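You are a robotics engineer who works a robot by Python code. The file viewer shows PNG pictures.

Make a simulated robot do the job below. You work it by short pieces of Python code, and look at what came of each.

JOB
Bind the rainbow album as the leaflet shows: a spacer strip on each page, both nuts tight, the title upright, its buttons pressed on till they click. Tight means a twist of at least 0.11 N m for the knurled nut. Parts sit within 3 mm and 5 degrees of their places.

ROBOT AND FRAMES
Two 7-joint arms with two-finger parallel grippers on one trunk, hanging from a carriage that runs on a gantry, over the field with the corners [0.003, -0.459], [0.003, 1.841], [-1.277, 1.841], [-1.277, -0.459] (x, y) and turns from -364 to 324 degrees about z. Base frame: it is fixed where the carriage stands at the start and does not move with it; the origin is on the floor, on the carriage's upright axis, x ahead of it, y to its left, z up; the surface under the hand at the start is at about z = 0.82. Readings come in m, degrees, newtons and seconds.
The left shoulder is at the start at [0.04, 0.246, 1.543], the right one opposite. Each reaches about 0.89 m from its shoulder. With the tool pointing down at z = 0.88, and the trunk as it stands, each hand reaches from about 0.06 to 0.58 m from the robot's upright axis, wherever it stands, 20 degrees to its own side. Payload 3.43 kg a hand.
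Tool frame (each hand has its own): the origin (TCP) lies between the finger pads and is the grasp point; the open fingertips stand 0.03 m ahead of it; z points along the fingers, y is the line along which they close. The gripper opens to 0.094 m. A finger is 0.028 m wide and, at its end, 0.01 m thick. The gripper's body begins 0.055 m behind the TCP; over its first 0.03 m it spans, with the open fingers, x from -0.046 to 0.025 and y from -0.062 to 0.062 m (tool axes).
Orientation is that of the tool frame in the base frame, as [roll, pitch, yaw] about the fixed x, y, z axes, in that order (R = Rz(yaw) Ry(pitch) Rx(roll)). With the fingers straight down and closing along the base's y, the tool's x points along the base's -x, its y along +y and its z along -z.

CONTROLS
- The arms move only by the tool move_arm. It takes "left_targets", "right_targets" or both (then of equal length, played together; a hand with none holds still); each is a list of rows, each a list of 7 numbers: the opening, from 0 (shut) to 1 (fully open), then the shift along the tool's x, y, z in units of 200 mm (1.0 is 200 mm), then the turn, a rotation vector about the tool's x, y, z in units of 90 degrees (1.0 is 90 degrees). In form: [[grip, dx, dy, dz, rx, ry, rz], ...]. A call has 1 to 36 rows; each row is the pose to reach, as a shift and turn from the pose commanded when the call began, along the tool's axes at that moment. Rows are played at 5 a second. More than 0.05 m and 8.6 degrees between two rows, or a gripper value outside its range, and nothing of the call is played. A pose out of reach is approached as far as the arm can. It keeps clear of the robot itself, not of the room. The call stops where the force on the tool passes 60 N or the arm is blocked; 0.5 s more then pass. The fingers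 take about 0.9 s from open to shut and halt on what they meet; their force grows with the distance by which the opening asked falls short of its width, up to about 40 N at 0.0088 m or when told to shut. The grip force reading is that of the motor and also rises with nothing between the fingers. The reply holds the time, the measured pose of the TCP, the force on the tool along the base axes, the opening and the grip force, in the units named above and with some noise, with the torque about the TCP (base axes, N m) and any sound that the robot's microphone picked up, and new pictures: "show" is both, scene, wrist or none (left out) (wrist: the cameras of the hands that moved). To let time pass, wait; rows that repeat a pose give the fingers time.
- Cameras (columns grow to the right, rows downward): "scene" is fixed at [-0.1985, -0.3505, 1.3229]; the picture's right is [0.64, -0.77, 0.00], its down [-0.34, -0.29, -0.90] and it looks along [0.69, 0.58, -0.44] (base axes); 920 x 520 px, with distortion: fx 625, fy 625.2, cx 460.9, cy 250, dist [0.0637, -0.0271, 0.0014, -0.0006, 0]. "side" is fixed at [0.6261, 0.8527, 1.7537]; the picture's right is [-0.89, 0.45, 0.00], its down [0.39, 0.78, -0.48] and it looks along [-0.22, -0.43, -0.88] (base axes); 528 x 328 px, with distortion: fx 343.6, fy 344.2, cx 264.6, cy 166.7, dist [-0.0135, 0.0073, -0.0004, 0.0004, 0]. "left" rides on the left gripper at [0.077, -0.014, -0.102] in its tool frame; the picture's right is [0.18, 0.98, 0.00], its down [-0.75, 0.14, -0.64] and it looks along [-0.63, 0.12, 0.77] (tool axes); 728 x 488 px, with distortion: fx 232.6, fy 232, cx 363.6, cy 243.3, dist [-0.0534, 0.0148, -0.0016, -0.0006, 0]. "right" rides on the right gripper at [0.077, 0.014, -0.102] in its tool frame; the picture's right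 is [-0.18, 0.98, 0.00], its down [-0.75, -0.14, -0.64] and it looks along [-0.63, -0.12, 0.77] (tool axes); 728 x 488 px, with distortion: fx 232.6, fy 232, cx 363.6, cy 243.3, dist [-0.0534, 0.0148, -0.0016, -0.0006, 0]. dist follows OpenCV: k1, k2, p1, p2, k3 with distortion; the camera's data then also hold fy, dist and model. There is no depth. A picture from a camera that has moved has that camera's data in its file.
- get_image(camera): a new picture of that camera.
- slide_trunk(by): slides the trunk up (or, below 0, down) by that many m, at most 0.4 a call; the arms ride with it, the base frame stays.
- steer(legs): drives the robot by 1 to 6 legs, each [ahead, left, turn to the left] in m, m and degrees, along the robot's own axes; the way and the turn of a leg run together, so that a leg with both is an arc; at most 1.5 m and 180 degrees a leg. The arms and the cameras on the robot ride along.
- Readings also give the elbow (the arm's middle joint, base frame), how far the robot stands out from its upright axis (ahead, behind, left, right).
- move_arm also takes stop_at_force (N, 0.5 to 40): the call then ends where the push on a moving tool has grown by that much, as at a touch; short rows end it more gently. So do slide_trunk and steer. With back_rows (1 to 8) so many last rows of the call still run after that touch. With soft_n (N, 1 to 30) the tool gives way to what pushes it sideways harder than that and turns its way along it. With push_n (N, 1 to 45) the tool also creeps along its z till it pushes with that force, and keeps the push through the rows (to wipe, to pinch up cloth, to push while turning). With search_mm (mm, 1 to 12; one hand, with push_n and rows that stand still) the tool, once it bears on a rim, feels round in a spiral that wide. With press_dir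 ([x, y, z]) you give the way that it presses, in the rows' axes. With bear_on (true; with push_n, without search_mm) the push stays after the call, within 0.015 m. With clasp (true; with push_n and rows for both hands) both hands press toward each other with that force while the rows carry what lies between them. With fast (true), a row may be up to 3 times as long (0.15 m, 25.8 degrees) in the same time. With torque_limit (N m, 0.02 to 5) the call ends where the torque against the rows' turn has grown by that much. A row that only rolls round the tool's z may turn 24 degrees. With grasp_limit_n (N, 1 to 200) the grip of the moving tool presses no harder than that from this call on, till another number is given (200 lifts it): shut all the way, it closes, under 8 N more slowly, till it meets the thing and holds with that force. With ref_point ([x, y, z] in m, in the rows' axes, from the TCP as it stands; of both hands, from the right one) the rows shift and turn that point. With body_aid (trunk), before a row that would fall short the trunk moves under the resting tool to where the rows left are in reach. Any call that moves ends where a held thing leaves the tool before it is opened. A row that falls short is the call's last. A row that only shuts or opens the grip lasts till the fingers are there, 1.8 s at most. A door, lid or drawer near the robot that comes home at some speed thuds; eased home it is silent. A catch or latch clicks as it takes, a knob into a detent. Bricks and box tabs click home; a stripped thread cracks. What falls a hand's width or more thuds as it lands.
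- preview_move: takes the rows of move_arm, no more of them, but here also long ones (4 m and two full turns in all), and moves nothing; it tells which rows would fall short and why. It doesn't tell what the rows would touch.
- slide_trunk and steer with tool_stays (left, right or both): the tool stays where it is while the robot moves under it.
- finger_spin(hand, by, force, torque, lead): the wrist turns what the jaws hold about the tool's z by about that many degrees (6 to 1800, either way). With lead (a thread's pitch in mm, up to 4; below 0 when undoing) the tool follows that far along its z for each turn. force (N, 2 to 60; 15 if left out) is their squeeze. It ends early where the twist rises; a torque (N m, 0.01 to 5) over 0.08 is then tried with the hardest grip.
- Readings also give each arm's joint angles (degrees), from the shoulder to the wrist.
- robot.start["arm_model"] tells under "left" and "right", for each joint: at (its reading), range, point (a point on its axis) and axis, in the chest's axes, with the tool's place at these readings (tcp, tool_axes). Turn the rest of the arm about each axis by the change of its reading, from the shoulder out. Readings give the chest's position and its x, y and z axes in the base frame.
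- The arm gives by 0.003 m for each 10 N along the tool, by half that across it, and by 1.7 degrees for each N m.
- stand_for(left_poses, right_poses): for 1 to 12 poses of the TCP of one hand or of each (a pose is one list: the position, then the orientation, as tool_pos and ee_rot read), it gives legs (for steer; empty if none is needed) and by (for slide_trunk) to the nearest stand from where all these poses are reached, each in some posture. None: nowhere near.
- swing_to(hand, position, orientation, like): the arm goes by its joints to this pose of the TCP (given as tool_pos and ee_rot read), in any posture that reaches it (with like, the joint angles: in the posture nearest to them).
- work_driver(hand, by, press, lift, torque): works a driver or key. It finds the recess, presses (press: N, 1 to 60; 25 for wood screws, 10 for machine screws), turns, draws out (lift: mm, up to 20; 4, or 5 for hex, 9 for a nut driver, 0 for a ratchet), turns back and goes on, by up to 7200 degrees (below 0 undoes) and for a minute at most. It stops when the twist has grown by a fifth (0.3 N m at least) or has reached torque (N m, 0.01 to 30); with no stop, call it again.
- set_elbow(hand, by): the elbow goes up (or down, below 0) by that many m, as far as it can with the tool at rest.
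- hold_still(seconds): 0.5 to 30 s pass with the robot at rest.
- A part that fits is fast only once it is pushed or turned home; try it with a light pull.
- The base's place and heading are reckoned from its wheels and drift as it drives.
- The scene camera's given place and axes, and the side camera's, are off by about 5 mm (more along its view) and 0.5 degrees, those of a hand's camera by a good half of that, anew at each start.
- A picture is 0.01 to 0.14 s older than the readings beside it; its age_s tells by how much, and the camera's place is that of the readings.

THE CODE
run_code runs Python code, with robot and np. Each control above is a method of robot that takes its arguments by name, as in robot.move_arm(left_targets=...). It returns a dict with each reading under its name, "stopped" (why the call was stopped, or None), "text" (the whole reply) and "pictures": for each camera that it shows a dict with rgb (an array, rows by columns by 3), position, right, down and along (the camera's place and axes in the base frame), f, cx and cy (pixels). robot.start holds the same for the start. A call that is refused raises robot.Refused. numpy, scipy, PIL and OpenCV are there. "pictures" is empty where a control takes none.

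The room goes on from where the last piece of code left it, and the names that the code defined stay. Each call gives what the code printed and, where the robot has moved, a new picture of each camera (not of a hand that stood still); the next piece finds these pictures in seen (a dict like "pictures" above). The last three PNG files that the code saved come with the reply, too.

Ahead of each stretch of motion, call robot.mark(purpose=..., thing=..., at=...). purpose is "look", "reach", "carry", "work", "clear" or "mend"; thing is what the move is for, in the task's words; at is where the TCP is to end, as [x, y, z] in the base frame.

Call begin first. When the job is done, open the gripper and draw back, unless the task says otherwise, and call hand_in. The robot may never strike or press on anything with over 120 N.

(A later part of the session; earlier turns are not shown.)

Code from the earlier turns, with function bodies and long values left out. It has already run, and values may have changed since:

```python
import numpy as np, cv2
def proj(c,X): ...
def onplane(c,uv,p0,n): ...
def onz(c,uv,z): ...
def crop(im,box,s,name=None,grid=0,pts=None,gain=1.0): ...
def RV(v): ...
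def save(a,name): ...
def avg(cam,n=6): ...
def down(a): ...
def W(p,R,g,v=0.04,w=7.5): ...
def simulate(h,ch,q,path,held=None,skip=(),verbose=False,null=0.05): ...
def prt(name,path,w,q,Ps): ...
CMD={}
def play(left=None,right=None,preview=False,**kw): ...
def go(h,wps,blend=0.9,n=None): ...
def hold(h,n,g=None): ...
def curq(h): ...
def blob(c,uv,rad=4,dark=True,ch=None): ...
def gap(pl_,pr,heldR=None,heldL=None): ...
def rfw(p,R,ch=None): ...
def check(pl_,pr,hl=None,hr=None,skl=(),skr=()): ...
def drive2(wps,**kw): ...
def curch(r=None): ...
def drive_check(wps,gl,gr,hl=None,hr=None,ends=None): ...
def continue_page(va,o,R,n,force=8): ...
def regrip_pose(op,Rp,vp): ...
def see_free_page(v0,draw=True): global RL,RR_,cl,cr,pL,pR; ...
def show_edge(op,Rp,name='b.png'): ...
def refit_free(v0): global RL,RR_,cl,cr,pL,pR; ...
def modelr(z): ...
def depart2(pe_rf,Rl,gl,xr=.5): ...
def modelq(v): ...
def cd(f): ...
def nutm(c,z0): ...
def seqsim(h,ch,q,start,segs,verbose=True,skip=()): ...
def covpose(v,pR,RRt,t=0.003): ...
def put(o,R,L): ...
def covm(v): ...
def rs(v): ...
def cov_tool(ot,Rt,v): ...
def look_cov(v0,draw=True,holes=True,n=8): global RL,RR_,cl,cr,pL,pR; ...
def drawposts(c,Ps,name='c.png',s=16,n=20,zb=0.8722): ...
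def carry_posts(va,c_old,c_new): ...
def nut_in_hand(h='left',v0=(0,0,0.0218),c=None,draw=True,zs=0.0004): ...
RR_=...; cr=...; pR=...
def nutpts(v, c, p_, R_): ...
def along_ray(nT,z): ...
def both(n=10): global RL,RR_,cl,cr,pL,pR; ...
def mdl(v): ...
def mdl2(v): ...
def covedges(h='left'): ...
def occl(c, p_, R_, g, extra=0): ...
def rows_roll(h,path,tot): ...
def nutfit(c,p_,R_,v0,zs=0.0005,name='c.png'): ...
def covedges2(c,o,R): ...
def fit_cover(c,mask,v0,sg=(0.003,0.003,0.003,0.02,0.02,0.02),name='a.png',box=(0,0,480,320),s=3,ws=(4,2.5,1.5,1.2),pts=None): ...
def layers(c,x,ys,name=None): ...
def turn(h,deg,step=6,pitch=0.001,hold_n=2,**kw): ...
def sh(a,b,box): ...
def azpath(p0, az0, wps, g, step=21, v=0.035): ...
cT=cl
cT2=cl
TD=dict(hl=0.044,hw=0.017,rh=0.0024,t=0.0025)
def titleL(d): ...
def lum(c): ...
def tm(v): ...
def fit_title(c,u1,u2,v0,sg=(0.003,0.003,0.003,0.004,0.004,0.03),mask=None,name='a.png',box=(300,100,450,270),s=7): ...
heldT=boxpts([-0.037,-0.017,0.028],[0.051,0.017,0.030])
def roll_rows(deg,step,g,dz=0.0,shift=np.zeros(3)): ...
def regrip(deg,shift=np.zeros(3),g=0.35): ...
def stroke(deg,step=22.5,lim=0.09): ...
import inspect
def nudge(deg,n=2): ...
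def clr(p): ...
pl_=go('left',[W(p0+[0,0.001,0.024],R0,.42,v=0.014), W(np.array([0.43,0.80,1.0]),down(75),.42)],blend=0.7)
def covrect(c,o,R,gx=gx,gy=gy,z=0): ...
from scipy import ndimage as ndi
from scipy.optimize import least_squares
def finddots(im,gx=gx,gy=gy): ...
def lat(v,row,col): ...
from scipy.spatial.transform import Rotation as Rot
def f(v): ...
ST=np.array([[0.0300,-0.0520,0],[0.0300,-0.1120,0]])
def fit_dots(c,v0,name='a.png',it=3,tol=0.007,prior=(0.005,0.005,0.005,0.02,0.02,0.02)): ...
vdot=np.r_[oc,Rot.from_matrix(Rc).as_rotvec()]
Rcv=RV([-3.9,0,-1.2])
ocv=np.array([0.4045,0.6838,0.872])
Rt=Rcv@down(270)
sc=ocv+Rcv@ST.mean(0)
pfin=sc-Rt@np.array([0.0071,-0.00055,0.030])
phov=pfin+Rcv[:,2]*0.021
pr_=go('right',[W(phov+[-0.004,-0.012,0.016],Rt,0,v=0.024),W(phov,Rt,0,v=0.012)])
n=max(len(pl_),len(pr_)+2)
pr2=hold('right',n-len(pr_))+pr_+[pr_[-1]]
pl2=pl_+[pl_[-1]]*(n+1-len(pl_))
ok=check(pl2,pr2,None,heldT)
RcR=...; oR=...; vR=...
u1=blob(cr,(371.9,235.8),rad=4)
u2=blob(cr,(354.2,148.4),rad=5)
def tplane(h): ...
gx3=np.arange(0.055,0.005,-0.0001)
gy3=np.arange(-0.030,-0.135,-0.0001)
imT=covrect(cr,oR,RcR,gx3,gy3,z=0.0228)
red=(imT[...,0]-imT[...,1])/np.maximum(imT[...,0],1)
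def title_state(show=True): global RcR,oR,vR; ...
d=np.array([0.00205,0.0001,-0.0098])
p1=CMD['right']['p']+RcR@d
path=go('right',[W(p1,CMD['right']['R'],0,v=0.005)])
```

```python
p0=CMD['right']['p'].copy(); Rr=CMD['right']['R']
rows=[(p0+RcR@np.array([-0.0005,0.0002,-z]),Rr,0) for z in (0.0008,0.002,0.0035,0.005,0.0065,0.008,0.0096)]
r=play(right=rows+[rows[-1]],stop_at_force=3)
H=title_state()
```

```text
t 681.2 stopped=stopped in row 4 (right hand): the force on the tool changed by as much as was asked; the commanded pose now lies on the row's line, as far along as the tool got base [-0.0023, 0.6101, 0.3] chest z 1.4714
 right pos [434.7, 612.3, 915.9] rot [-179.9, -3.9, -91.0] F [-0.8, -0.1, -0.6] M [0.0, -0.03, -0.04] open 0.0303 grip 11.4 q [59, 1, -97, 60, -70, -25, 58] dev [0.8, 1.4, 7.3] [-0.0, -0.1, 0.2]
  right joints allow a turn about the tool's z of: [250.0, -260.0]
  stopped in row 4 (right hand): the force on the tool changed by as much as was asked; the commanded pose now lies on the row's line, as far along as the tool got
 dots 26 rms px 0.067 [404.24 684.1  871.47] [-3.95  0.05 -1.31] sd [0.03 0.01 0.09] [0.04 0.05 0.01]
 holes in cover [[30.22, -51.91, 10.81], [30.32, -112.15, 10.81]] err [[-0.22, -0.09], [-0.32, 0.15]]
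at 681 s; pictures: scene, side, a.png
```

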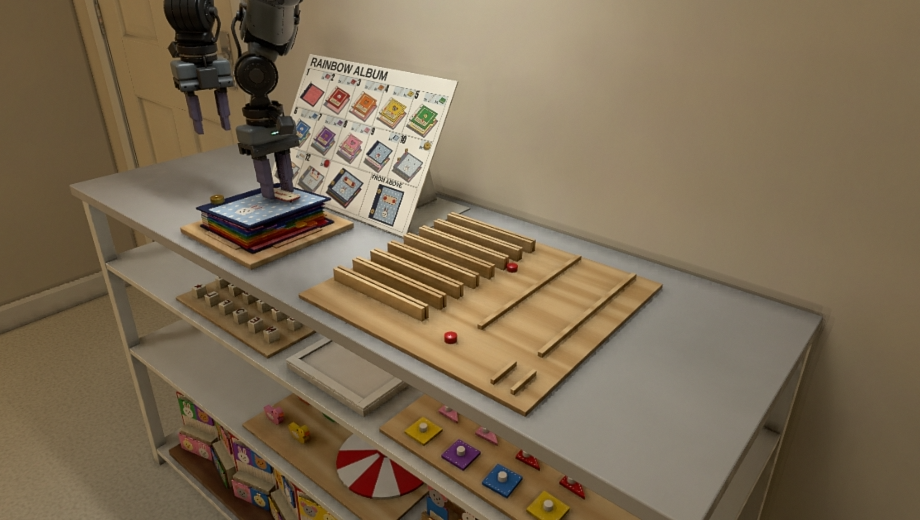

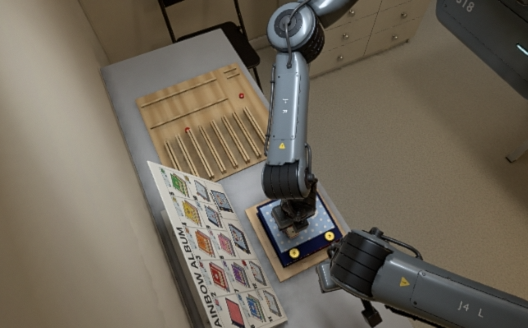

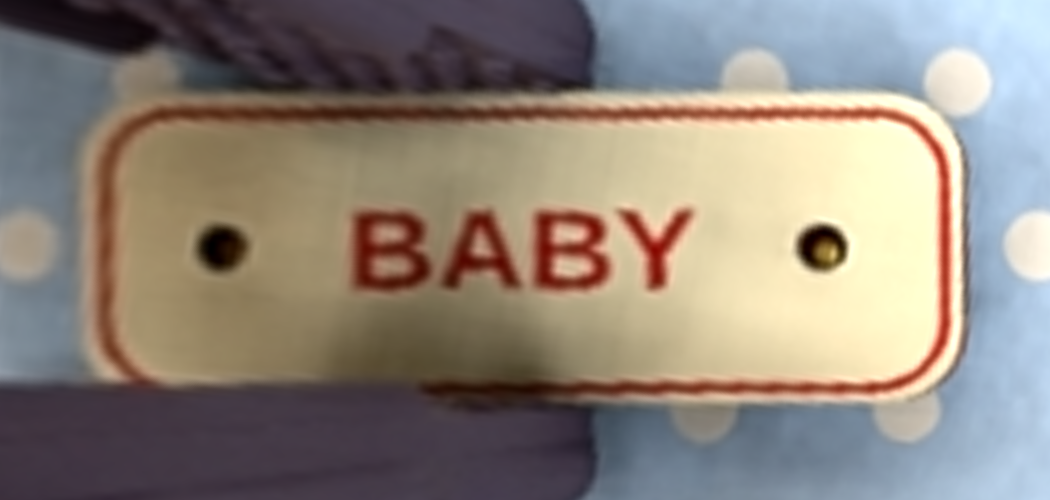

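```python
CMD['right']['p']=p0+RcR@np.array([-0.0005,0.0002,-0.0017])
p0=CMD['right']['p'].copy(); Rr=CMD['right']['R']
rows=[(p0+RcR@np.array([-0.00035,0.0,-z]),Rr,0) for z in (0.0,0.0008,0.002,0.0035,0.005,0.0065,0.0080)]
r=play(right=rows+[rows[-1]],stop_at_force=4)
H=title_state()
```

```text
t 682.9 stopped=None base [-0.0023, 0.6101, 0.3] chest z 1.4714
 right pos [432.9, 611.9, 908.6] rot [-179.9, -3.9, -91.0] F [-0.7, -0.6, -0.2] M [0.0, 0.04, -0.02] open 0.0303 grip 11.4 q [58, 1, -98, 58, -69, -25, 57] dev [-0.7, 1.0, 0.1] [-0.0, -0.1, 0.2]
  right joints allow a turn about the tool's z of: [250.0, -260.0]
 dots 27 rms px 0.06 [403.95 683.77 871.4 ] [-3.93  0.13 -1.32] sd [0.02 0.01 0.08] [0.04 0.04 0.01]
 holes in cover [[30.33, -51.03, 3.97], [30.39, -111.25, 3.97]] err [[-0.33, -0.97], [-0.39, -0.75]]
at 683 s; pictures: scene, right, side, a.png
```

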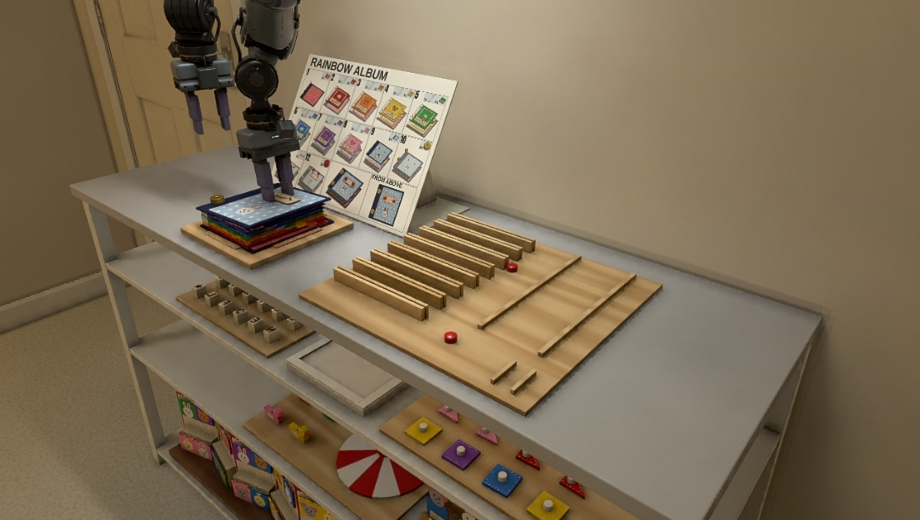

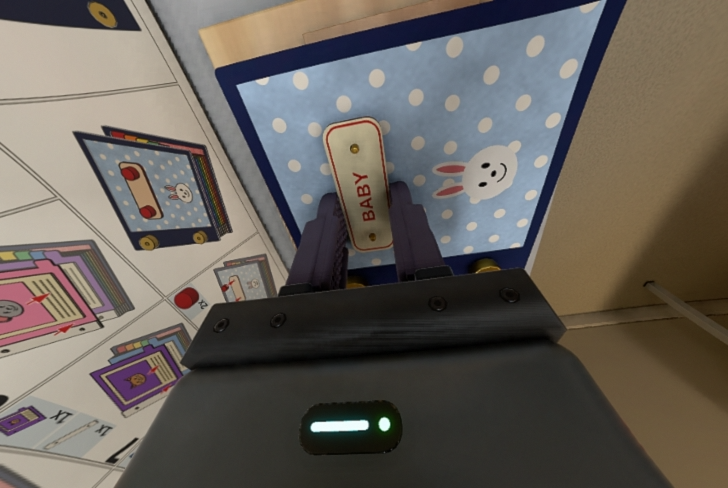

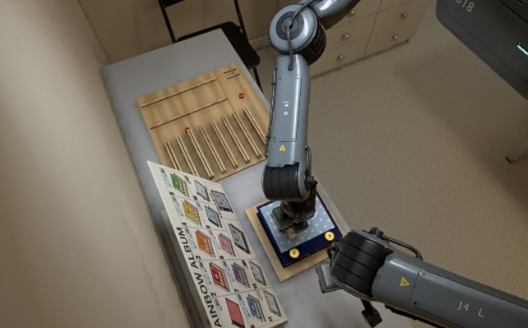

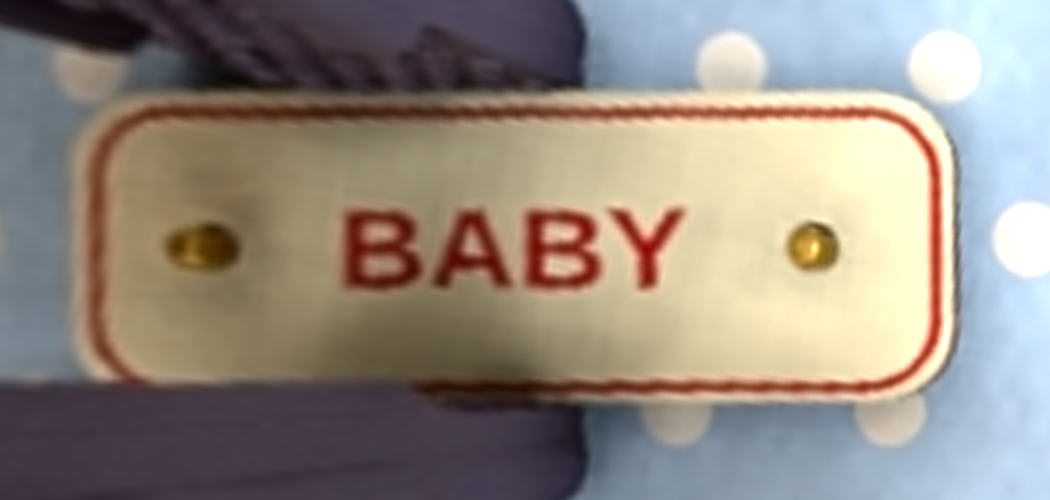

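```python
p0=CMD['right']['p'].copy(); Rr=CMD['right']['R']
p1=p0+RcR@np.array([-0.0002,-0.0007,-0.0012])
r=play(right=[((p0+p1)/2,Rr,0),(p1,Rr,0)],stop_at_force=4)
robot.mark(purpose="clear", thing="title", at=[0.38,0.46,1.0])
r=play(right=hold('right',1,.48))
H=title_state()
print(np.round((pR-oR)@RcR*1000,2))
```

```text
t 684.1 stopped=None base [-0.0023, 0.6101, 0.3] chest z 1.4714
 right pos [431.1, 612.0, 906.9] rot [180.0, -3.9, -91.0] F [-1.2, 1.4, 1.7] M [-0.04, 0.02, -0.03] open 0.0303 grip 11.3 q [58, 1, -98, 58, -69, -25, 57] dev [-2.3, 1.9, -0.5] [0.0, 0.0, 0.2]
  right joints allow a turn about the tool's z of: [250.0, -260.0]
t 684.8 stopped=None base [-0.0023, 0.6101, 0.3] chest z 1.4713
 right pos [432.4, 609.8, 906.9] rot [180.0, -4.0, -91.0] F [-0.3, -0.6, 0.4] M [0.01, -0.02, 0.02] open 0.0451 grip 0.1 q [58, 1, -98, 58, -69, -25, 57] dev [-1.0, -0.3, -0.5] [-0.1, 0.0, 0.2]
  left_mean force: [-0.09, 0.11, -0.32]
  right_mean force: [0.4, 0.48, 1.61]
  right joints allow a turn about the tool's z of: [250.0, -260.0]
 dots 22 rms px 0.053 [403.55 683.49 872.49] [-2.97  0.02 -1.16] sd [0.03 0.01 0.1 ] [0.04 0.05 0.01]
 holes in cover [[28.77, -52.47, 3.15], [28.83, -112.23, 3.15]] err [[1.23, 0.47], [1.17, 0.23]]
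[ 28.24 -74.75  30.85]
at 685 s; pictures: scene, right, side, a.png
```

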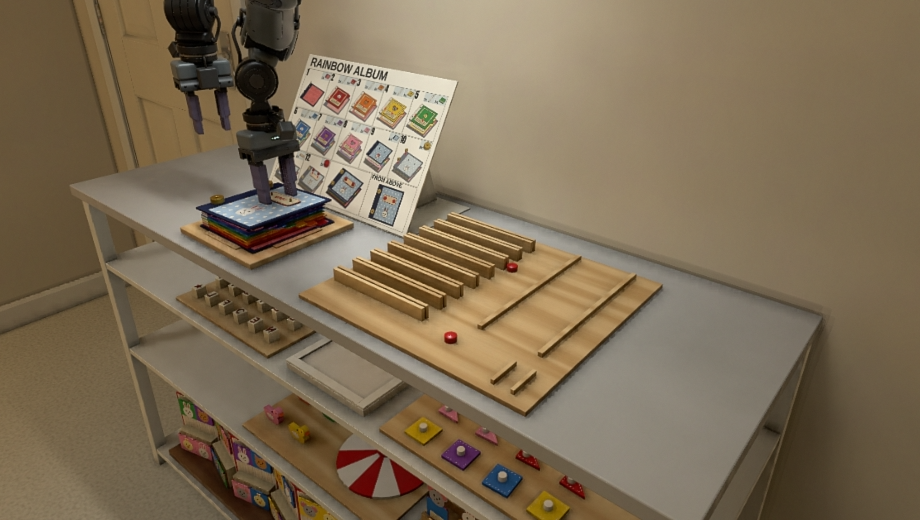

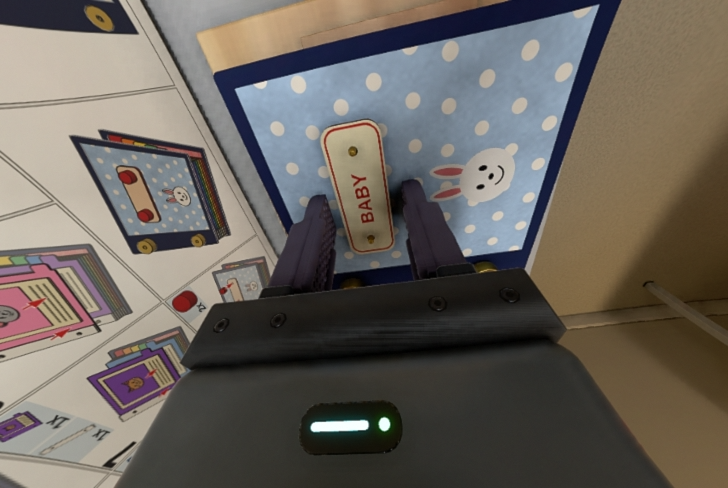

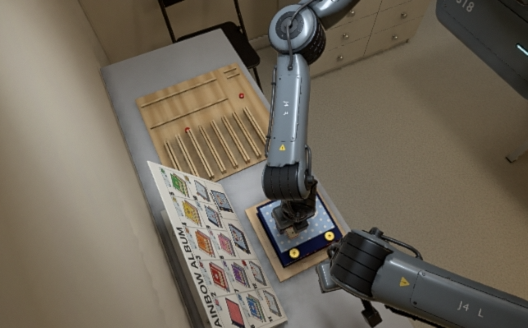

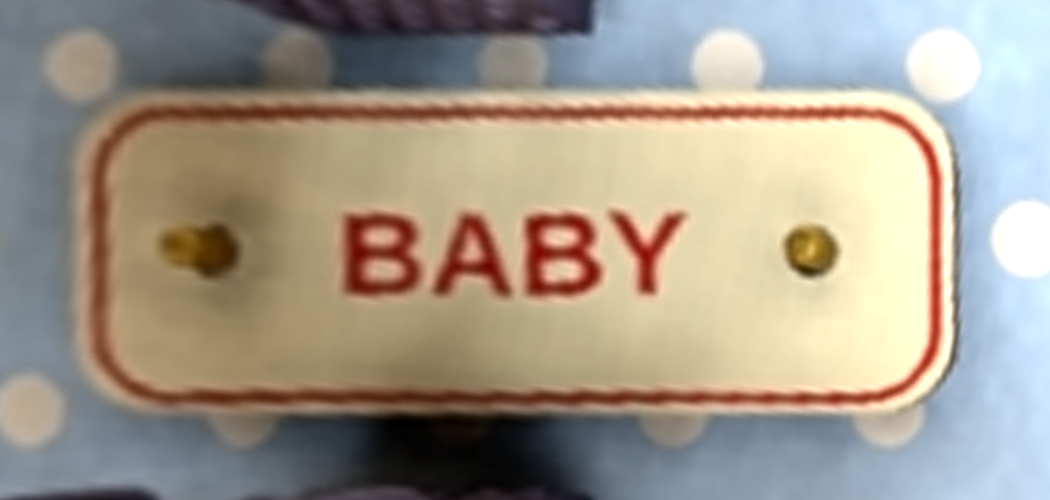

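```python
cS=avg('scene',8); cD=avg('side',8)
print(cT['position'],cT2['position'])
a=np.array(crop(cT['rgb'],(430,130,550,230),6,gain=1.3,grid=10)); b=np.array(crop(cT2['rgb'],(440,130,600,263),4.5,gain=1.3,grid=10))
h=min(a.shape[0],b.shape[0]); save(np.hstack([a[:h],b[:h]]),'a.png')
a=np.array(crop(cS['rgb'],(480,240,550,290),10,gain=1.3,grid=10)); b=np.array(crop(cS['rgb'],(415,312,485,362),10,gain=1.3,grid=10))
save(np.hstack([a,b]),'b.png')
crop(cD['rgb'],(160,70,270,170),9,name='c.png',gain=1.3,grid=10)
```

```text
[0.4649 0.2176 0.994 ] [0.4609 0.2206 0.9614]
at 685 s; pictures: a.png, b.png, c.png
```

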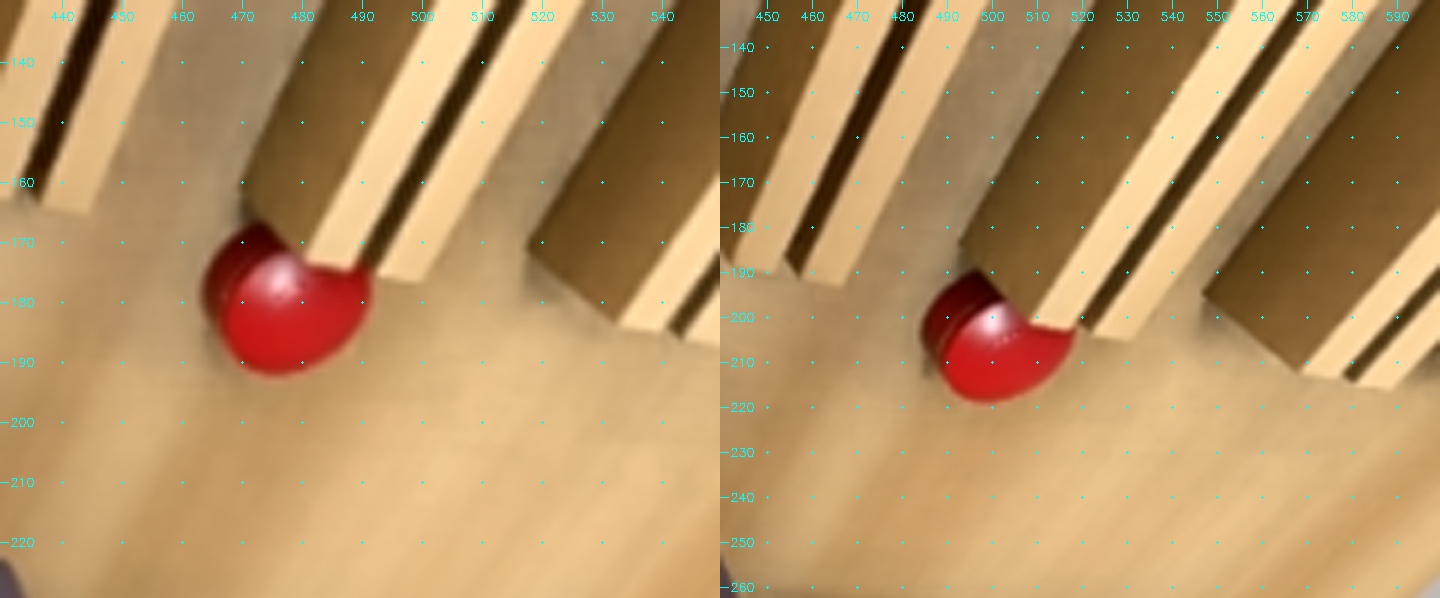

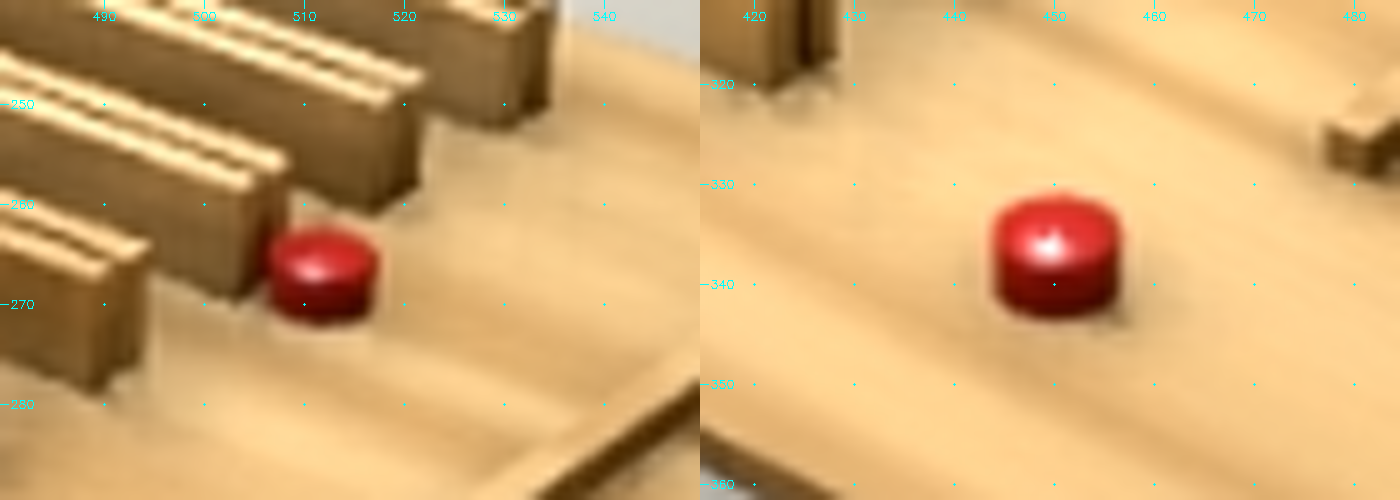

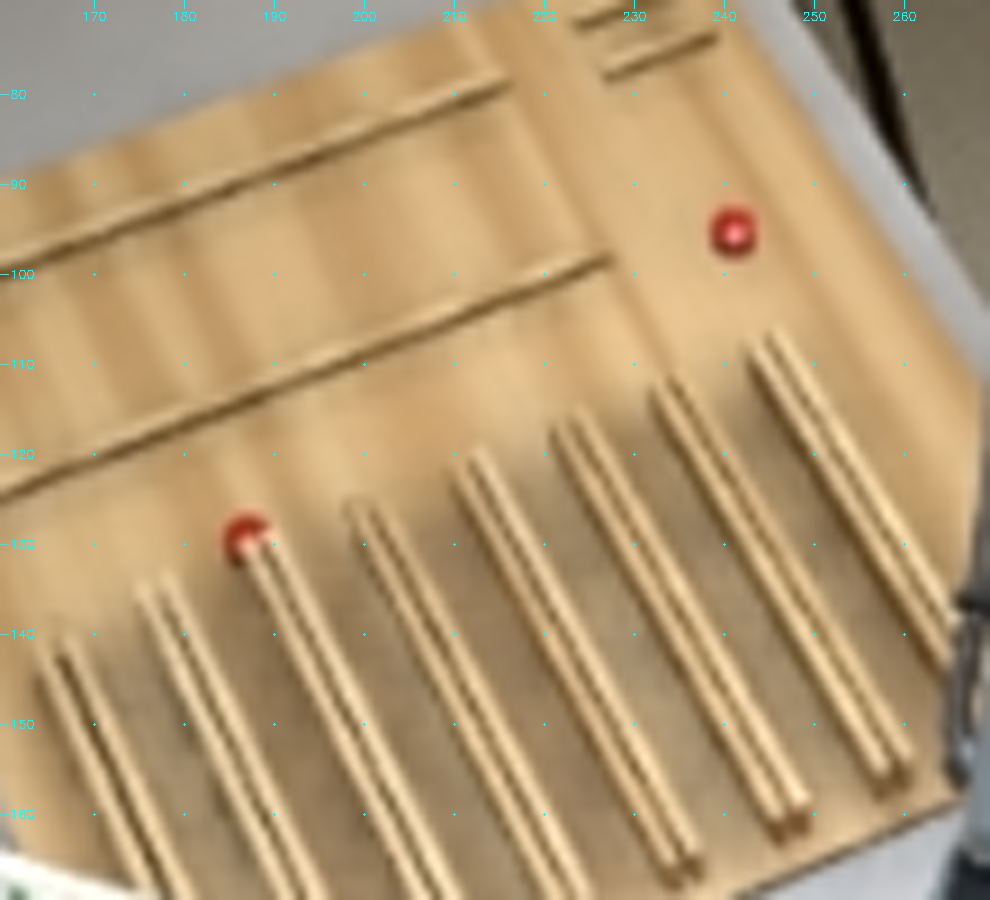

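```python
for c,pts,base in ((cT,[(444.3,165.3),(436,163.5),(480,173.3),(488.5,174.3),(492.3,175.3),(499.7,176.5),(532.5,184.3),(540,185)],[(469.5,162),(517.3,171)]),(cT2,[(467,193),(457.5,191.5),(508,201.5),(518,203),(522,203.5),(530,205),(568.5,212),(578,213.5)],[(492.5,184),(547,195)])):
    print(np.round(np.array([np.ravel(onz(c,u,0.852))[:2] for u in pts])*1000,1).tolist(), np.round(np.array([np.ravel(onz(c,u,0.827))[:2] for u in base])*1000,1).tolist())
def redmask(c,u,rad):
    x0,y0=int(u[0])-rad,int(u[1])-rad
    im=np.asarray(c['rgb'],np.float32)[y0:y0+2*rad,x0:x0+2*rad]
    im=cv2.resize(im,None,fx=6,fy=6,interpolation=cv2.INTER_CUBIC)
    t=im[...,1]/np.maximum(im[...,0],1)
    return im,t,(x0,y0)
def btn_pts(r,h,cap=0.0015):
    a=np.linspace(0,2*np.pi,48,endpoint=False); L=[]
    for rr,z in ((r,0),(r,h-cap-0.0005),(r-0.0008,h-cap+0.0003),(r*0.55,h-cap*0.3),(0.0005,h)):
        L.append(np.c_[rr*np.cos(a),rr*np.sin(a),np.full(48,z)])
    return np.vstack(L)
def draw_btn(c,p,r,h,u,rad,R=np.eye(3),s=12,gain=1.3):
    x0,y0=int(u[0])-rad,int(u[1])-rad
    im=np.asarray(c['rgb'],np.float32)[y0:y0+2*rad,x0:x0+2*rad]
    im=np.clip(cv2.resize(im,None,fx=s,fy=s,interpolation=cv2.INTER_CUBIC)*gain,0,255).astype(np.uint8)
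    U=(proj(c,btn_pts(r,h)@R.T+p)-[x0,y0]+0.5)*s-0.5
    hull=cv2.convexHull(U.astype(np.float32)).astype(np.int32)
    cv2.polylines(im,[hull],True,(0,255,0),1)
    return im
def edge_pts(c,u,rad):
    im,t,(x0,y0)=redmask(c,u,rad)
    m=(t<0.5).astype(np.uint8); m=ndi.binary_fill_holes(m); lab,n=ndi.label(m); k=np.argmax([(lab==i).sum() for i in range(1,n+1)])+1
    cs,_=cv2.findContours((lab==k).astype(np.uint8),cv2.RETR_EXTERNAL,cv2.CHAIN_APPROX_NONE)
    return (cs[0][::4,0,:]+0.5)/6-0.5+[x0,y0]
def hull_d(c,P,E):
    U=proj(c,P); hull=cv2.convexHull((U*100).astype(np.float32))
    return np.array([cv2.pointPolygonTest(hull,(float(e[0]*100),float(e[1]*100)),True)/100 for e in E])
E1=edge_pts(cT,(477,180),22); E1=E1[~((E1[:,0]>472)&(E1[:,1]<177))]
E2=edge_pts(cT2,(500,204),24); E2=E2[~((E2[:,0]>496)&(E2[:,1]<205))]
def f(v): return np.r_[hull_d(cT,btn_pts(v[4],v[5])+[v[0],v[1],0.827],E1),hull_d(cT2,btn_pts(v[4],v[5])+[v[2],v[3],0.827],E2)]
s_=least_squares(f,[0.565,0.160,0.565,0.160,0.009,0.010],x_scale=1e-3,diff_step=None,loss='soft_l1',f_scale=0.3,jac='3-point') if False else None
def numfit(f,v0,step=5e-5,**kw):
    v0=np.array(v0,float)
    def jac(v): return np.stack([(f(v+np.eye(len(v))[i]*step)-f(v-np.eye(len(v))[i]*step))/(2*step) for i in range(len(v))],1)
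    return least_squares(f,v0,jac=jac,x_scale=1e-3,loss='soft_l1',f_scale=0.3,**kw)
s_=numfit(f,[0.565,0.160,0.565,0.160,0.009,0.010]); v=s_.x; print(np.round(v*1000,2),np.std(s_.fun))
a=draw_btn(cT,np.array([v[0],v[1],0.827]),v[4],v[5],(477,180),24); b=draw_btn(cT2,np.array([v[2],v[3],0.827]),v[4],v[5],(500,204),24)
save(np.hstack([a,b]),'a.png')
for u in ((450,337),(512,267)):
    E=edge_pts(cS,u,12); p=np.ravel(onz(cS,u,0.832))
    s2=numfit(lambda w:hull_d(cS,btn_pts(w[2],w[3])+[w[0],w[1],0.827],E),[p[0],p[1],0.009,0.01]); print(np.round(s2.x*1000,2))
```

```text
[[525.3, 171.8], [519.7, 171.9], [550.3, 171.5], [556.2, 171.9], [559.1, 171.8], [564.4, 172.1], [589.8, 171.5], [595.3, 172.1]] [[553.3, 169.8], [592.9, 170.8]]
[[525.0, 173.6], [519.6, 173.4], [549.7, 173.2], [555.8, 173.5], [558.2, 173.6], [563.3, 173.6], [588.7, 173.9], [595.2, 174.1]] [[552.8, 171.9], [593.3, 172.0]]
[562.62 160.3  562.57 161.64   8.48  11.04] 2.9955201131903144
[343.41 123.14   8.29  10.18]
[566.39 181.67  10.46   8.18]
at 685 s; pictures: a.png
```

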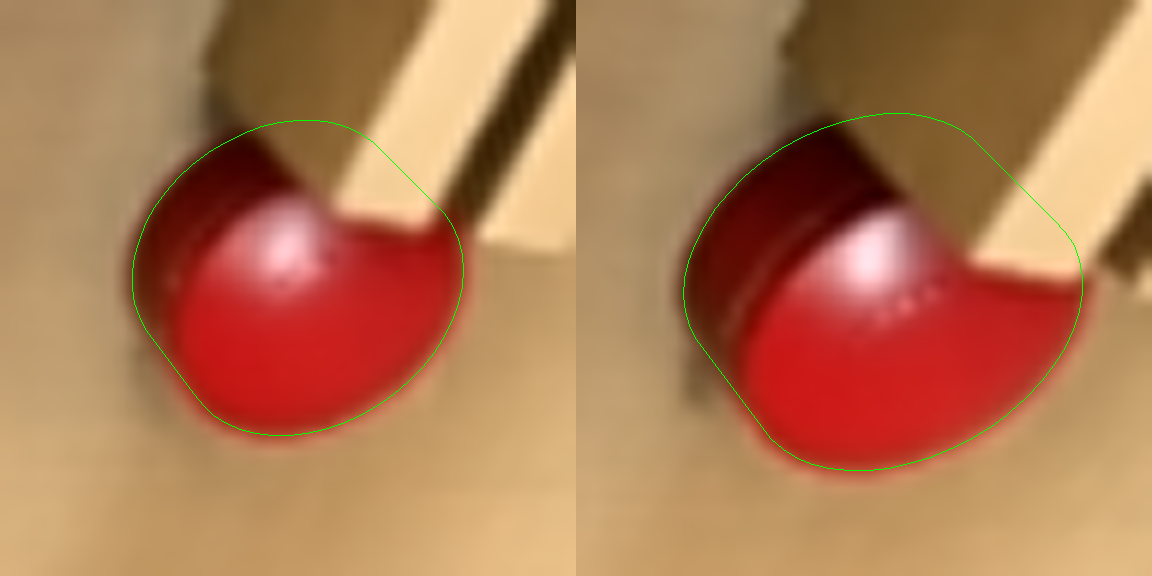

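```python
for f_ in (seqsim,drive_check,drive2,rfw,gap,simulate,prt,curch,curq): cd(f_)
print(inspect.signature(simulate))
```

```text
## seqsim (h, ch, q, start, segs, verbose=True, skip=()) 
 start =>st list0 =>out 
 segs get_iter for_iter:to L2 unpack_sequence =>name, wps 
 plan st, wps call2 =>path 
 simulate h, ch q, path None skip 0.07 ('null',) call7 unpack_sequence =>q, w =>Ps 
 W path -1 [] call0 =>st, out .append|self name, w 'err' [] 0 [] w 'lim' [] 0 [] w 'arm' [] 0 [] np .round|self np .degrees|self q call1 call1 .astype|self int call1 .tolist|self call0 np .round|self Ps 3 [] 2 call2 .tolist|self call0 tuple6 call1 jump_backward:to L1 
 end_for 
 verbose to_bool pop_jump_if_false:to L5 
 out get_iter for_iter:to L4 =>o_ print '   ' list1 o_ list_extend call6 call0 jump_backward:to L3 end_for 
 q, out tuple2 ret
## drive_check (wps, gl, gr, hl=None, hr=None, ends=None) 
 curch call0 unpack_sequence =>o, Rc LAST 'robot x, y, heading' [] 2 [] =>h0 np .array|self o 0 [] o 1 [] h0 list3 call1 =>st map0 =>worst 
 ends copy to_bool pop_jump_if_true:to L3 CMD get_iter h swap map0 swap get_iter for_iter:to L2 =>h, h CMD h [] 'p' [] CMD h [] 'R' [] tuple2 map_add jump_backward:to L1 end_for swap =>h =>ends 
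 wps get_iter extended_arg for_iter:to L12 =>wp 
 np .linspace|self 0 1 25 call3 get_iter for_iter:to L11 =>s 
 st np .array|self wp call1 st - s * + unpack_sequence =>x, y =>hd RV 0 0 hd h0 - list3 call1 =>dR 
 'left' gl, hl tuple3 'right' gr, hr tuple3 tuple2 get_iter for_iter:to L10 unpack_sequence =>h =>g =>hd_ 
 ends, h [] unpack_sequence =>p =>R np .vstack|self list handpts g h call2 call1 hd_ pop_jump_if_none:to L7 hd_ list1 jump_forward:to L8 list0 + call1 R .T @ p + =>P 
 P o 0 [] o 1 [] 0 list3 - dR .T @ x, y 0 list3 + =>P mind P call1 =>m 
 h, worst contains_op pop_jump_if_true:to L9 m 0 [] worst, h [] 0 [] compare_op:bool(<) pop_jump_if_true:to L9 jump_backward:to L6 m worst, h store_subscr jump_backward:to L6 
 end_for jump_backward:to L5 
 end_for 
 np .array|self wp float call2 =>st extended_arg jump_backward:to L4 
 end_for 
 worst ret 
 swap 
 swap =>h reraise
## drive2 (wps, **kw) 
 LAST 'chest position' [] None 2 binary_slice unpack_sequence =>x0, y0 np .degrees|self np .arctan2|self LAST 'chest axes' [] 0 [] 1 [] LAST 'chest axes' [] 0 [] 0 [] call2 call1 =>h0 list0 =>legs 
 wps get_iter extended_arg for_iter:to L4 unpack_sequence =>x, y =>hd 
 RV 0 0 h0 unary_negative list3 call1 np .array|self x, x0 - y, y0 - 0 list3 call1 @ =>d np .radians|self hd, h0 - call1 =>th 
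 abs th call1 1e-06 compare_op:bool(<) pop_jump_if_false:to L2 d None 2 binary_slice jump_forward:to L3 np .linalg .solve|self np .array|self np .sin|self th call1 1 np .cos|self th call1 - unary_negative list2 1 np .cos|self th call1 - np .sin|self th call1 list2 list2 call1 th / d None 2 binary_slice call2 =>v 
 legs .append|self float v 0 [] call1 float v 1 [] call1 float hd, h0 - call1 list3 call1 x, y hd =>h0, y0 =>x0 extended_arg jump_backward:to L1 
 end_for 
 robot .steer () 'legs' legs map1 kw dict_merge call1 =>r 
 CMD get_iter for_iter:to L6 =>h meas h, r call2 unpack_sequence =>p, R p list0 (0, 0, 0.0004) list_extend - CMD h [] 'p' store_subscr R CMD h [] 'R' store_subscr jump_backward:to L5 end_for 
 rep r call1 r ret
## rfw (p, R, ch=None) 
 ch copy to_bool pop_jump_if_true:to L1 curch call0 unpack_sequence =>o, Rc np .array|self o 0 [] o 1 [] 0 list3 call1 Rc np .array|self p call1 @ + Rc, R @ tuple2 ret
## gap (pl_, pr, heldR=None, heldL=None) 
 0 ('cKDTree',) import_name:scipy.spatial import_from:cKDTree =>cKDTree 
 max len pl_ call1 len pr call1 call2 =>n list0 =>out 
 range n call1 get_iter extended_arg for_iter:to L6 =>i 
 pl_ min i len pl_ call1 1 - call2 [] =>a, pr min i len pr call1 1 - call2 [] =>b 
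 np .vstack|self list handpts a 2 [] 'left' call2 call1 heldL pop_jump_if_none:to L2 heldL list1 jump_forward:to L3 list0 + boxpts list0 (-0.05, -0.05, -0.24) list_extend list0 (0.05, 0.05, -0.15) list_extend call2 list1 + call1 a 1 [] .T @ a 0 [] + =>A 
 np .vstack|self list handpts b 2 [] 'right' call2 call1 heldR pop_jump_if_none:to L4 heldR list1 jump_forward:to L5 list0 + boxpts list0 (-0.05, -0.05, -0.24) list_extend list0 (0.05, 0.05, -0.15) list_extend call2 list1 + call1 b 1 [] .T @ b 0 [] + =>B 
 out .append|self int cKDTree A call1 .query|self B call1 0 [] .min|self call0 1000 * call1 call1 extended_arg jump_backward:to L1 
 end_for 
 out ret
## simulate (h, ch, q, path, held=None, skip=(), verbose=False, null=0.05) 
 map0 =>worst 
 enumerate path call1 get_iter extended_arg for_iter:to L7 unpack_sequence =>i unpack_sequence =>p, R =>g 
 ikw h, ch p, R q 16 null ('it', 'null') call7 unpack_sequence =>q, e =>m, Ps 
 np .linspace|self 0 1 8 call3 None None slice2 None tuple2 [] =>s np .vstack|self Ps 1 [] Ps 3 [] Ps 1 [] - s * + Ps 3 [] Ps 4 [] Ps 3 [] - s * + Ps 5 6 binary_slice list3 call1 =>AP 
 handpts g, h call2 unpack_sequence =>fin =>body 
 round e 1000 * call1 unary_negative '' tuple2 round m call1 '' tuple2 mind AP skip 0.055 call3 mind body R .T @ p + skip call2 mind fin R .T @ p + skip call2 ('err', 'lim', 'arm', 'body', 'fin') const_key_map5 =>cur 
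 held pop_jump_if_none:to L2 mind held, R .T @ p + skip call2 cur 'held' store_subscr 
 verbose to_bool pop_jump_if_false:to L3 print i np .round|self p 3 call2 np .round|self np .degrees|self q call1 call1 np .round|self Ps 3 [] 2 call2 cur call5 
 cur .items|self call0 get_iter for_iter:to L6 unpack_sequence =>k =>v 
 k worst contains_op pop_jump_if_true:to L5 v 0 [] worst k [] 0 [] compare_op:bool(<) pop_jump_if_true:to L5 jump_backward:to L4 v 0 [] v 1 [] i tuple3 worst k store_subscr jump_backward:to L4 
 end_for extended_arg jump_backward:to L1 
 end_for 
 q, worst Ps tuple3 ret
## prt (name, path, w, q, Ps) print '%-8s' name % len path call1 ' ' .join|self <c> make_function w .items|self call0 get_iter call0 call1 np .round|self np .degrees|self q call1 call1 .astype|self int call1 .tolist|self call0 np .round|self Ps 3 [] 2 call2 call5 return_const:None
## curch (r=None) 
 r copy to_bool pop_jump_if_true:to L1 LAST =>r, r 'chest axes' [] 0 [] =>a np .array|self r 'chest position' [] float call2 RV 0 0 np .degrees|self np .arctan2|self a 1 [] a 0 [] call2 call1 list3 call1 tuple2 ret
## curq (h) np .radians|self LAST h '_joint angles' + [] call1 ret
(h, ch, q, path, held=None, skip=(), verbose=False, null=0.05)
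at 685 s; pictures: none, as the robot has not moved
```

```python
b1=np.array([0.345,0.111,0.827]); b2=np.array([0.5626,0.1605,0.827])
zg=0.827+0.030+0.003
chA=curch(); qL=curq('left'); qR=curq('right')
stud=[np.array([0.4325,0.631,0.8755]),np.array([0.431,0.571,0.8795])]
def trial(h,q,tgt,az,ys,azs,st,carry):
    chT=(np.array([-0.002,ys,chA[0][2]]),np.eye(3))
    s0=W(CMD[h]['p'],CMD[h]['R'],.4)
    pc=np.array(carry)
    q,o=seqsim(h,chA,q,s0,[('carry',[W(pc+[0,0.61,0],down(az),.4)])],verbose=False); out=o
    s0=W(pc+[0,ys,0],down(az),.4)
    g=np.r_[tgt[:2],zg]
    q,o=seqsim(h,chT,q,s0,[('hover',[W(g+[0,0,0.045],down(az),.4)]),('grip',[W(g,down(az),.4)]),('up',[W(g+[0,0,0.045],down(az),.4),W(pc+[0,ys,0],down((az+azs)/2),.4)])],verbose=False); out+=o
    s0=W(pc+[0,0.61,0],down((az+azs)/2),.4)
    q,o=seqsim(h,chA,q,s0,[('stud',[W(st+[0,0,0.06],Rcv@down(azs),.2),W(st+[0,0,0.03],down(azs),.2)])],verbose=False); out+=o
    print(h,tgt[:2],az,ys,azs,[(x[0],x[1],x[2],x[3]) for x in out],out[2][4],out[-1][4])
for ys in (0.05,0.13,0.22):
    trial('left',qL,b2+[0,-0.006,0],90,ys,30,stud[0],(0.43,0.19,1.0))
    trial('right',qR,b1,270,ys,270,stud[1],(0.38,-0.15,0.99))
    trial('right',qR,b2+[0,-0.006,0],270,ys,270,stud[1],(0.40,-0.15,0.99))
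    trial('left',qL,b1,60,ys,30,stud[0],(0.43,0.19,1.0))
```

```text
left [0.5626 0.1545] 90 0.05 30 [('carry', 0, 11, 196), ('hover', 0, 16, 137), ('grip', -22, 0, 137), ('up', 0, 17, 140), ('stud', 0, 25, 152)] [60, -12, -147, 15, -38, 33, 60] [67, 4, -115, 68, -57, -11, 5]
right [0.345 0.111] 270 0.05 270 [('carry', 0, 12, 162), ('hover', 0, 16, 195), ('grip', 0, 18, 151), ('up', 0, 15, 171), ('stud', 0, 17, 155)] [53, -5, -107, 61, -60, -26, 65] [65, 9, -109, 71, -60, -16, 62]
right [0.5626 0.1545] 270 0.05 270 [('carry', 0, 13, 160), ('hover', -246, 0, 117), ('grip', -253, 0, 119), ('up', -248, 0, 123), ('stud', 0, 24, 155)] [67, -19, -147, 21, -4, 46, 117] [68, 7, -116, 72, -57, -12, 66]
left [0.345 0.111] 60 0.05 30 [('carry', 0, 12, 196), ('hover', 0, 17, 195), ('grip', 0, 24, 151), ('up', 0, 18, 170), ('stud', 0, 19, 152)] [55, 15, -108, 80, -56, -28, 32] [65, 5, -110, 67, -60, -15, 2]
left [0.5626 0.1545] 90 0.13 30 [('carry', 0, 11, 196), ('hover', -21, 0, 139), ('grip', -203, 0, 136), ('up', -117, 0, 144), ('stud', 0, 27, 152)] [61, -20, -147, 13, -18, 47, 92] [68, 4, -116, 68, -56, -10, 6]
right [0.345 0.111] 270 0.13 270 [('carry', 0, 12, 162), ('hover', 0, 16, 195), ('grip', 0, 23, 151), ('up', 0, 17, 170), ('stud', 0, 17, 155)] [55, 9, -108, 75, -58, -27, 64] [65, 9, -109, 71, -60, -16, 62]
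right [0.5626 0.1545] 270 0.13 270 [('carry', 0, 13, 160), ('hover', -164, 0, 135), ('grip', -250, 0, 132), ('up', -229, 0, 135), ('stud', 0, 21, 155)] [65, -19, -147, 19, -8, 47, 107] [67, 8, -113, 71, -58, -14, 64]
left [0.345 0.111] 60 0.13 30 [('carry', 0, 12, 196), ('hover', 0, 17, 195), ('grip', 0, 22, 151), ('up', 0, 18, 169), ('stud', 0, 20, 152)] [54, 2, -108, 69, -59, -26, 35] [65, 5, -110, 67, -60, -14, 2]
left [0.5626 0.1545] 90 0.22 30 [('carry', 0, 11, 196), ('hover', -245, 0, 119), ('grip', -259, 0, 125), ('up', -240, 0, 128), ('stud', 0, 25, 152)] [68, -19, -147, 24, -3, 45, 115] [69, 4, -117, 68, -56, -10, 7]
right [0.345 0.111] 270 0.22 270 [('carry', 0, 12, 162), ('hover', 0, 17, 195), ('grip', 0, 26, 151), ('up', 0, 15, 172), ('stud', 0, 16, 155)] [55, 23, -107, 85, -54, -29, 57] [64, 9, -108, 71, -61, -17, 61]
right [0.5626 0.1545] 270 0.22 270 [('carry', 0, 13, 160), ('hover', 0, 11, 137), ('grip', -113, 0, 137), ('up', -4, 0, 140), ('stud', 0, 21, 155)] [60, -16, -147, 14, -30, 40, 75] [67, 8, -113, 71, -58, -14, 64]
left [0.345 0.111] 60 0.22 30 [('carry', 0, 12, 196), ('hover', 0, 11, 195), ('grip', 0, 9, 151), ('up', 0, 12, 169), ('stud', 0, 20, 152)] [51, -14, -106, 49, -60, -25, 31] [65, 5, -110, 67, -60, -15, 2]
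at 685 s; pictures: none, as the robot has not moved
```

```python
def trial2(h,q,tgt,az,ys,hd,azs,st,carry,azc):
    Rh=RV([0,0,hd]); chT=(np.array([-0.002,ys,chA[0][2]]),Rh)
    s0=W(CMD[h]['p'],CMD[h]['R'],.4)
    pc=np.array(carry)
    q,o=seqsim(h,chA,q,s0,[('carry',[W(pc+[0,0.61,0],down(azc),.4)])],verbose=False); out=o
    pT=Rh@pc+[0,ys,0]
    s0=W(pT,down(azc+hd),.4)
    g=np.r_[tgt[:2],zg]
    q,o=seqsim(h,chT,q,s0,[('hover',[W(g+[0,0,0.045],down(az),.4)]),('grip',[W(g,down(az),.4)]),('up',[W(g+[0,0,0.045],down(az),.4),W(pT,down((az+azs)/2+hd),.4)])],verbose=False); out+=o
    s0=W(pc+[0,0.61,0],down((az+azs)/2),.4)
    q,o=seqsim(h,chA,q,s0,[('stud',[W(st+[0,0,0.06],Rcv@down(azs),.2),W(st+[0,0,0.03],down(azs),.2)])],verbose=False); out+=o
    print(h,az,ys,hd,azs,[(x[0],x[1],x[2],x[3]) for x in out],out[2][4],out[2][5],out[-1][4])
for ys,hd in ((0.10,-15),(0.15,-20),(0.20,-25),(0.10,-25)):
    trial2('left',qL,b2+[0,-0.006,0],90,ys,hd,30,stud[0],(0.43,0.19,1.0),90)
    trial2('right',qR,b1,270,ys,hd,270,stud[1],(0.38,-0.15,0.99),280)
print(gap([(np.r_[b2[:2]+[0,-0.006],zg],down(90),.4)],[(np.r_[b1[:2],zg],down(270),.4)]))
```

```text
left 90 0.1 -15 30 [('carry', 0, 11, 196), ('hover', 0, 17, 129), ('grip', 0, 27, 130), ('up', 0, 18, 131), ('stud', 0, 20, 152)] [59, 15, -102, 42, -55, -6, 43] [0.39, 0.31, 1.29] [66, 5, -112, 67, -59, -14, 3]
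right 270 0.1 -15 270 [('carry', 0, 13, 162), ('hover', 0, 13, 195), ('grip', 0, 12, 151), ('up', 0, 13, 171), ('stud', 0, 17, 155)] [51, -11, -107, 55, -60, -26, 50] [0.24, -0.12, 1.26] [65, 9, -109, 71, -60, -16, 61]
left 90 0.15 -20 30 [('carry', 0, 11, 196), ('hover', 0, 17, 128), ('grip', 0, 26, 128), ('up', 0, 19, 129), ('stud', 0, 20, 152)] [59, 15, -101, 42, -55, -7, 48] [0.41, 0.33, 1.29] [66, 5, -112, 67, -59, -14, 3]
right 270 0.15 -20 270 [('carry', 0, 13, 162), ('hover', 0, 16, 195), ('grip', 0, 15, 151), ('up', 0, 14, 170), ('stud', 0, 17, 155)] [53, -8, -108, 58, -60, -25, 46] [0.22, -0.11, 1.26] [65, 9, -109, 71, -60, -16, 62]
left 90 0.2 -25 30 [('carry', 0, 11, 196), ('hover', 0, 17, 127), ('grip', 0, 26, 128), ('up', 0, 19, 129), ('stud', 0, 20, 152)] [59, 15, -101, 41, -55, -7, 53] [0.42, 0.34, 1.29] [66, 5, -112, 67, -59, -14, 3]
right 270 0.2 -25 270 [('carry', 0, 13, 162), ('hover', 0, 17, 195), ('grip', 0, 17, 151), ('up', 0, 14, 170), ('stud', 0, 16, 155)] [54, -6, -109, 59, -59, -24, 40] [0.2, -0.09, 1.27] [65, 9, -109, 71, -60, -16, 61]
left 90 0.1 -25 30 [('carry', 0, 11, 196), ('hover', 0, 17, 125), ('grip', 0, 29, 125), ('up', 0, 18, 126), ('stud', 0, 19, 152)] [57, 32, -100, 59, -52, -10, 51] [0.43, 0.34, 1.3] [65, 5, -111, 67, -59, -14, 3]
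right 270 0.1 -25 270 [('carry', 0, 13, 162), ('hover', 0, 3, 195), ('grip', 0, 2, 151), ('up', 0, 5, 170), ('stud', 0, 16, 155)] [47, -21, -104, 42, -60, -28, 36] [0.19, -0.09, 1.26] [64, 9, -108, 71, -61, -17, 61]
[113]
at 685 s; pictures: none, as the robot has not moved
```

```python
p0=CMD['right']['p'].copy(); Rr=CMD['right']['R']
pr_=go('right',[W(p0+RcR[:,2]*0.022,Rr,.48,v=0.014),W(np.array([0.405,0.590,0.975]),down(280),.42,v=0.03)],blend=0.7)
for p,R,g in pr_[:4]: print(np.round((p-p0)*1000,1))
ok=check(None,pr_)
ends={'left':(CMD['left']['p'],CMD['left']['R']),'right':(pr_[-1][0],pr_[-1][1])}
dc=drive_check([(-0.002,0.18,-22)],.42,.42,ends=ends); print(ok,dc)
if ok:
    r=play(right=pr_)
    both(6); vR,oR,RcR=fit_dots(cr,np.r_[vR[:3],vdot[3:]])
```

```text
[-0.2  0.2  7. ]
[-2.  -0.7 18.6]
[-8.6 -5.4 34.4]
[-18.8 -12.9  52.1]
right    6 err 0@0 lim 11@3 arm 155leaf@0 body 103leaf@0 fin 45album@0 [67, 12, -102, 84, -71, -20, 61] [0.35 0.33 1.33]
gap 66 every row is in reach
True {'left': (93, 'leaf'), 'right': (93, 'slots')}
t 687.2 stopped=None base [-0.0023, 0.6101, 0.3] chest z 1.4709
 right pos [405.9, 590.2, 973.6] rot [-179.9, 0.1, -80.0] F [0.1, 0.0, 0.5] M [0.02, 0.01, 0.01] open 0.0421 grip 0.2 q [66, 12, -100, 84, -72, -22, 61] dev [0.9, 0.2, -1.4] [0.1, -0.1, -0.0]
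  right joints allow a turn about the tool's z of: [120.0, -260.0]
 dots 20 rms px 0.086 [404.59 682.49 872.05] [-3.83  0.01 -1.13] sd [0.06 0.04 0.14] [0.09 0.09 0.03]
at 687 s; pictures: scene, right, side, a.png
```

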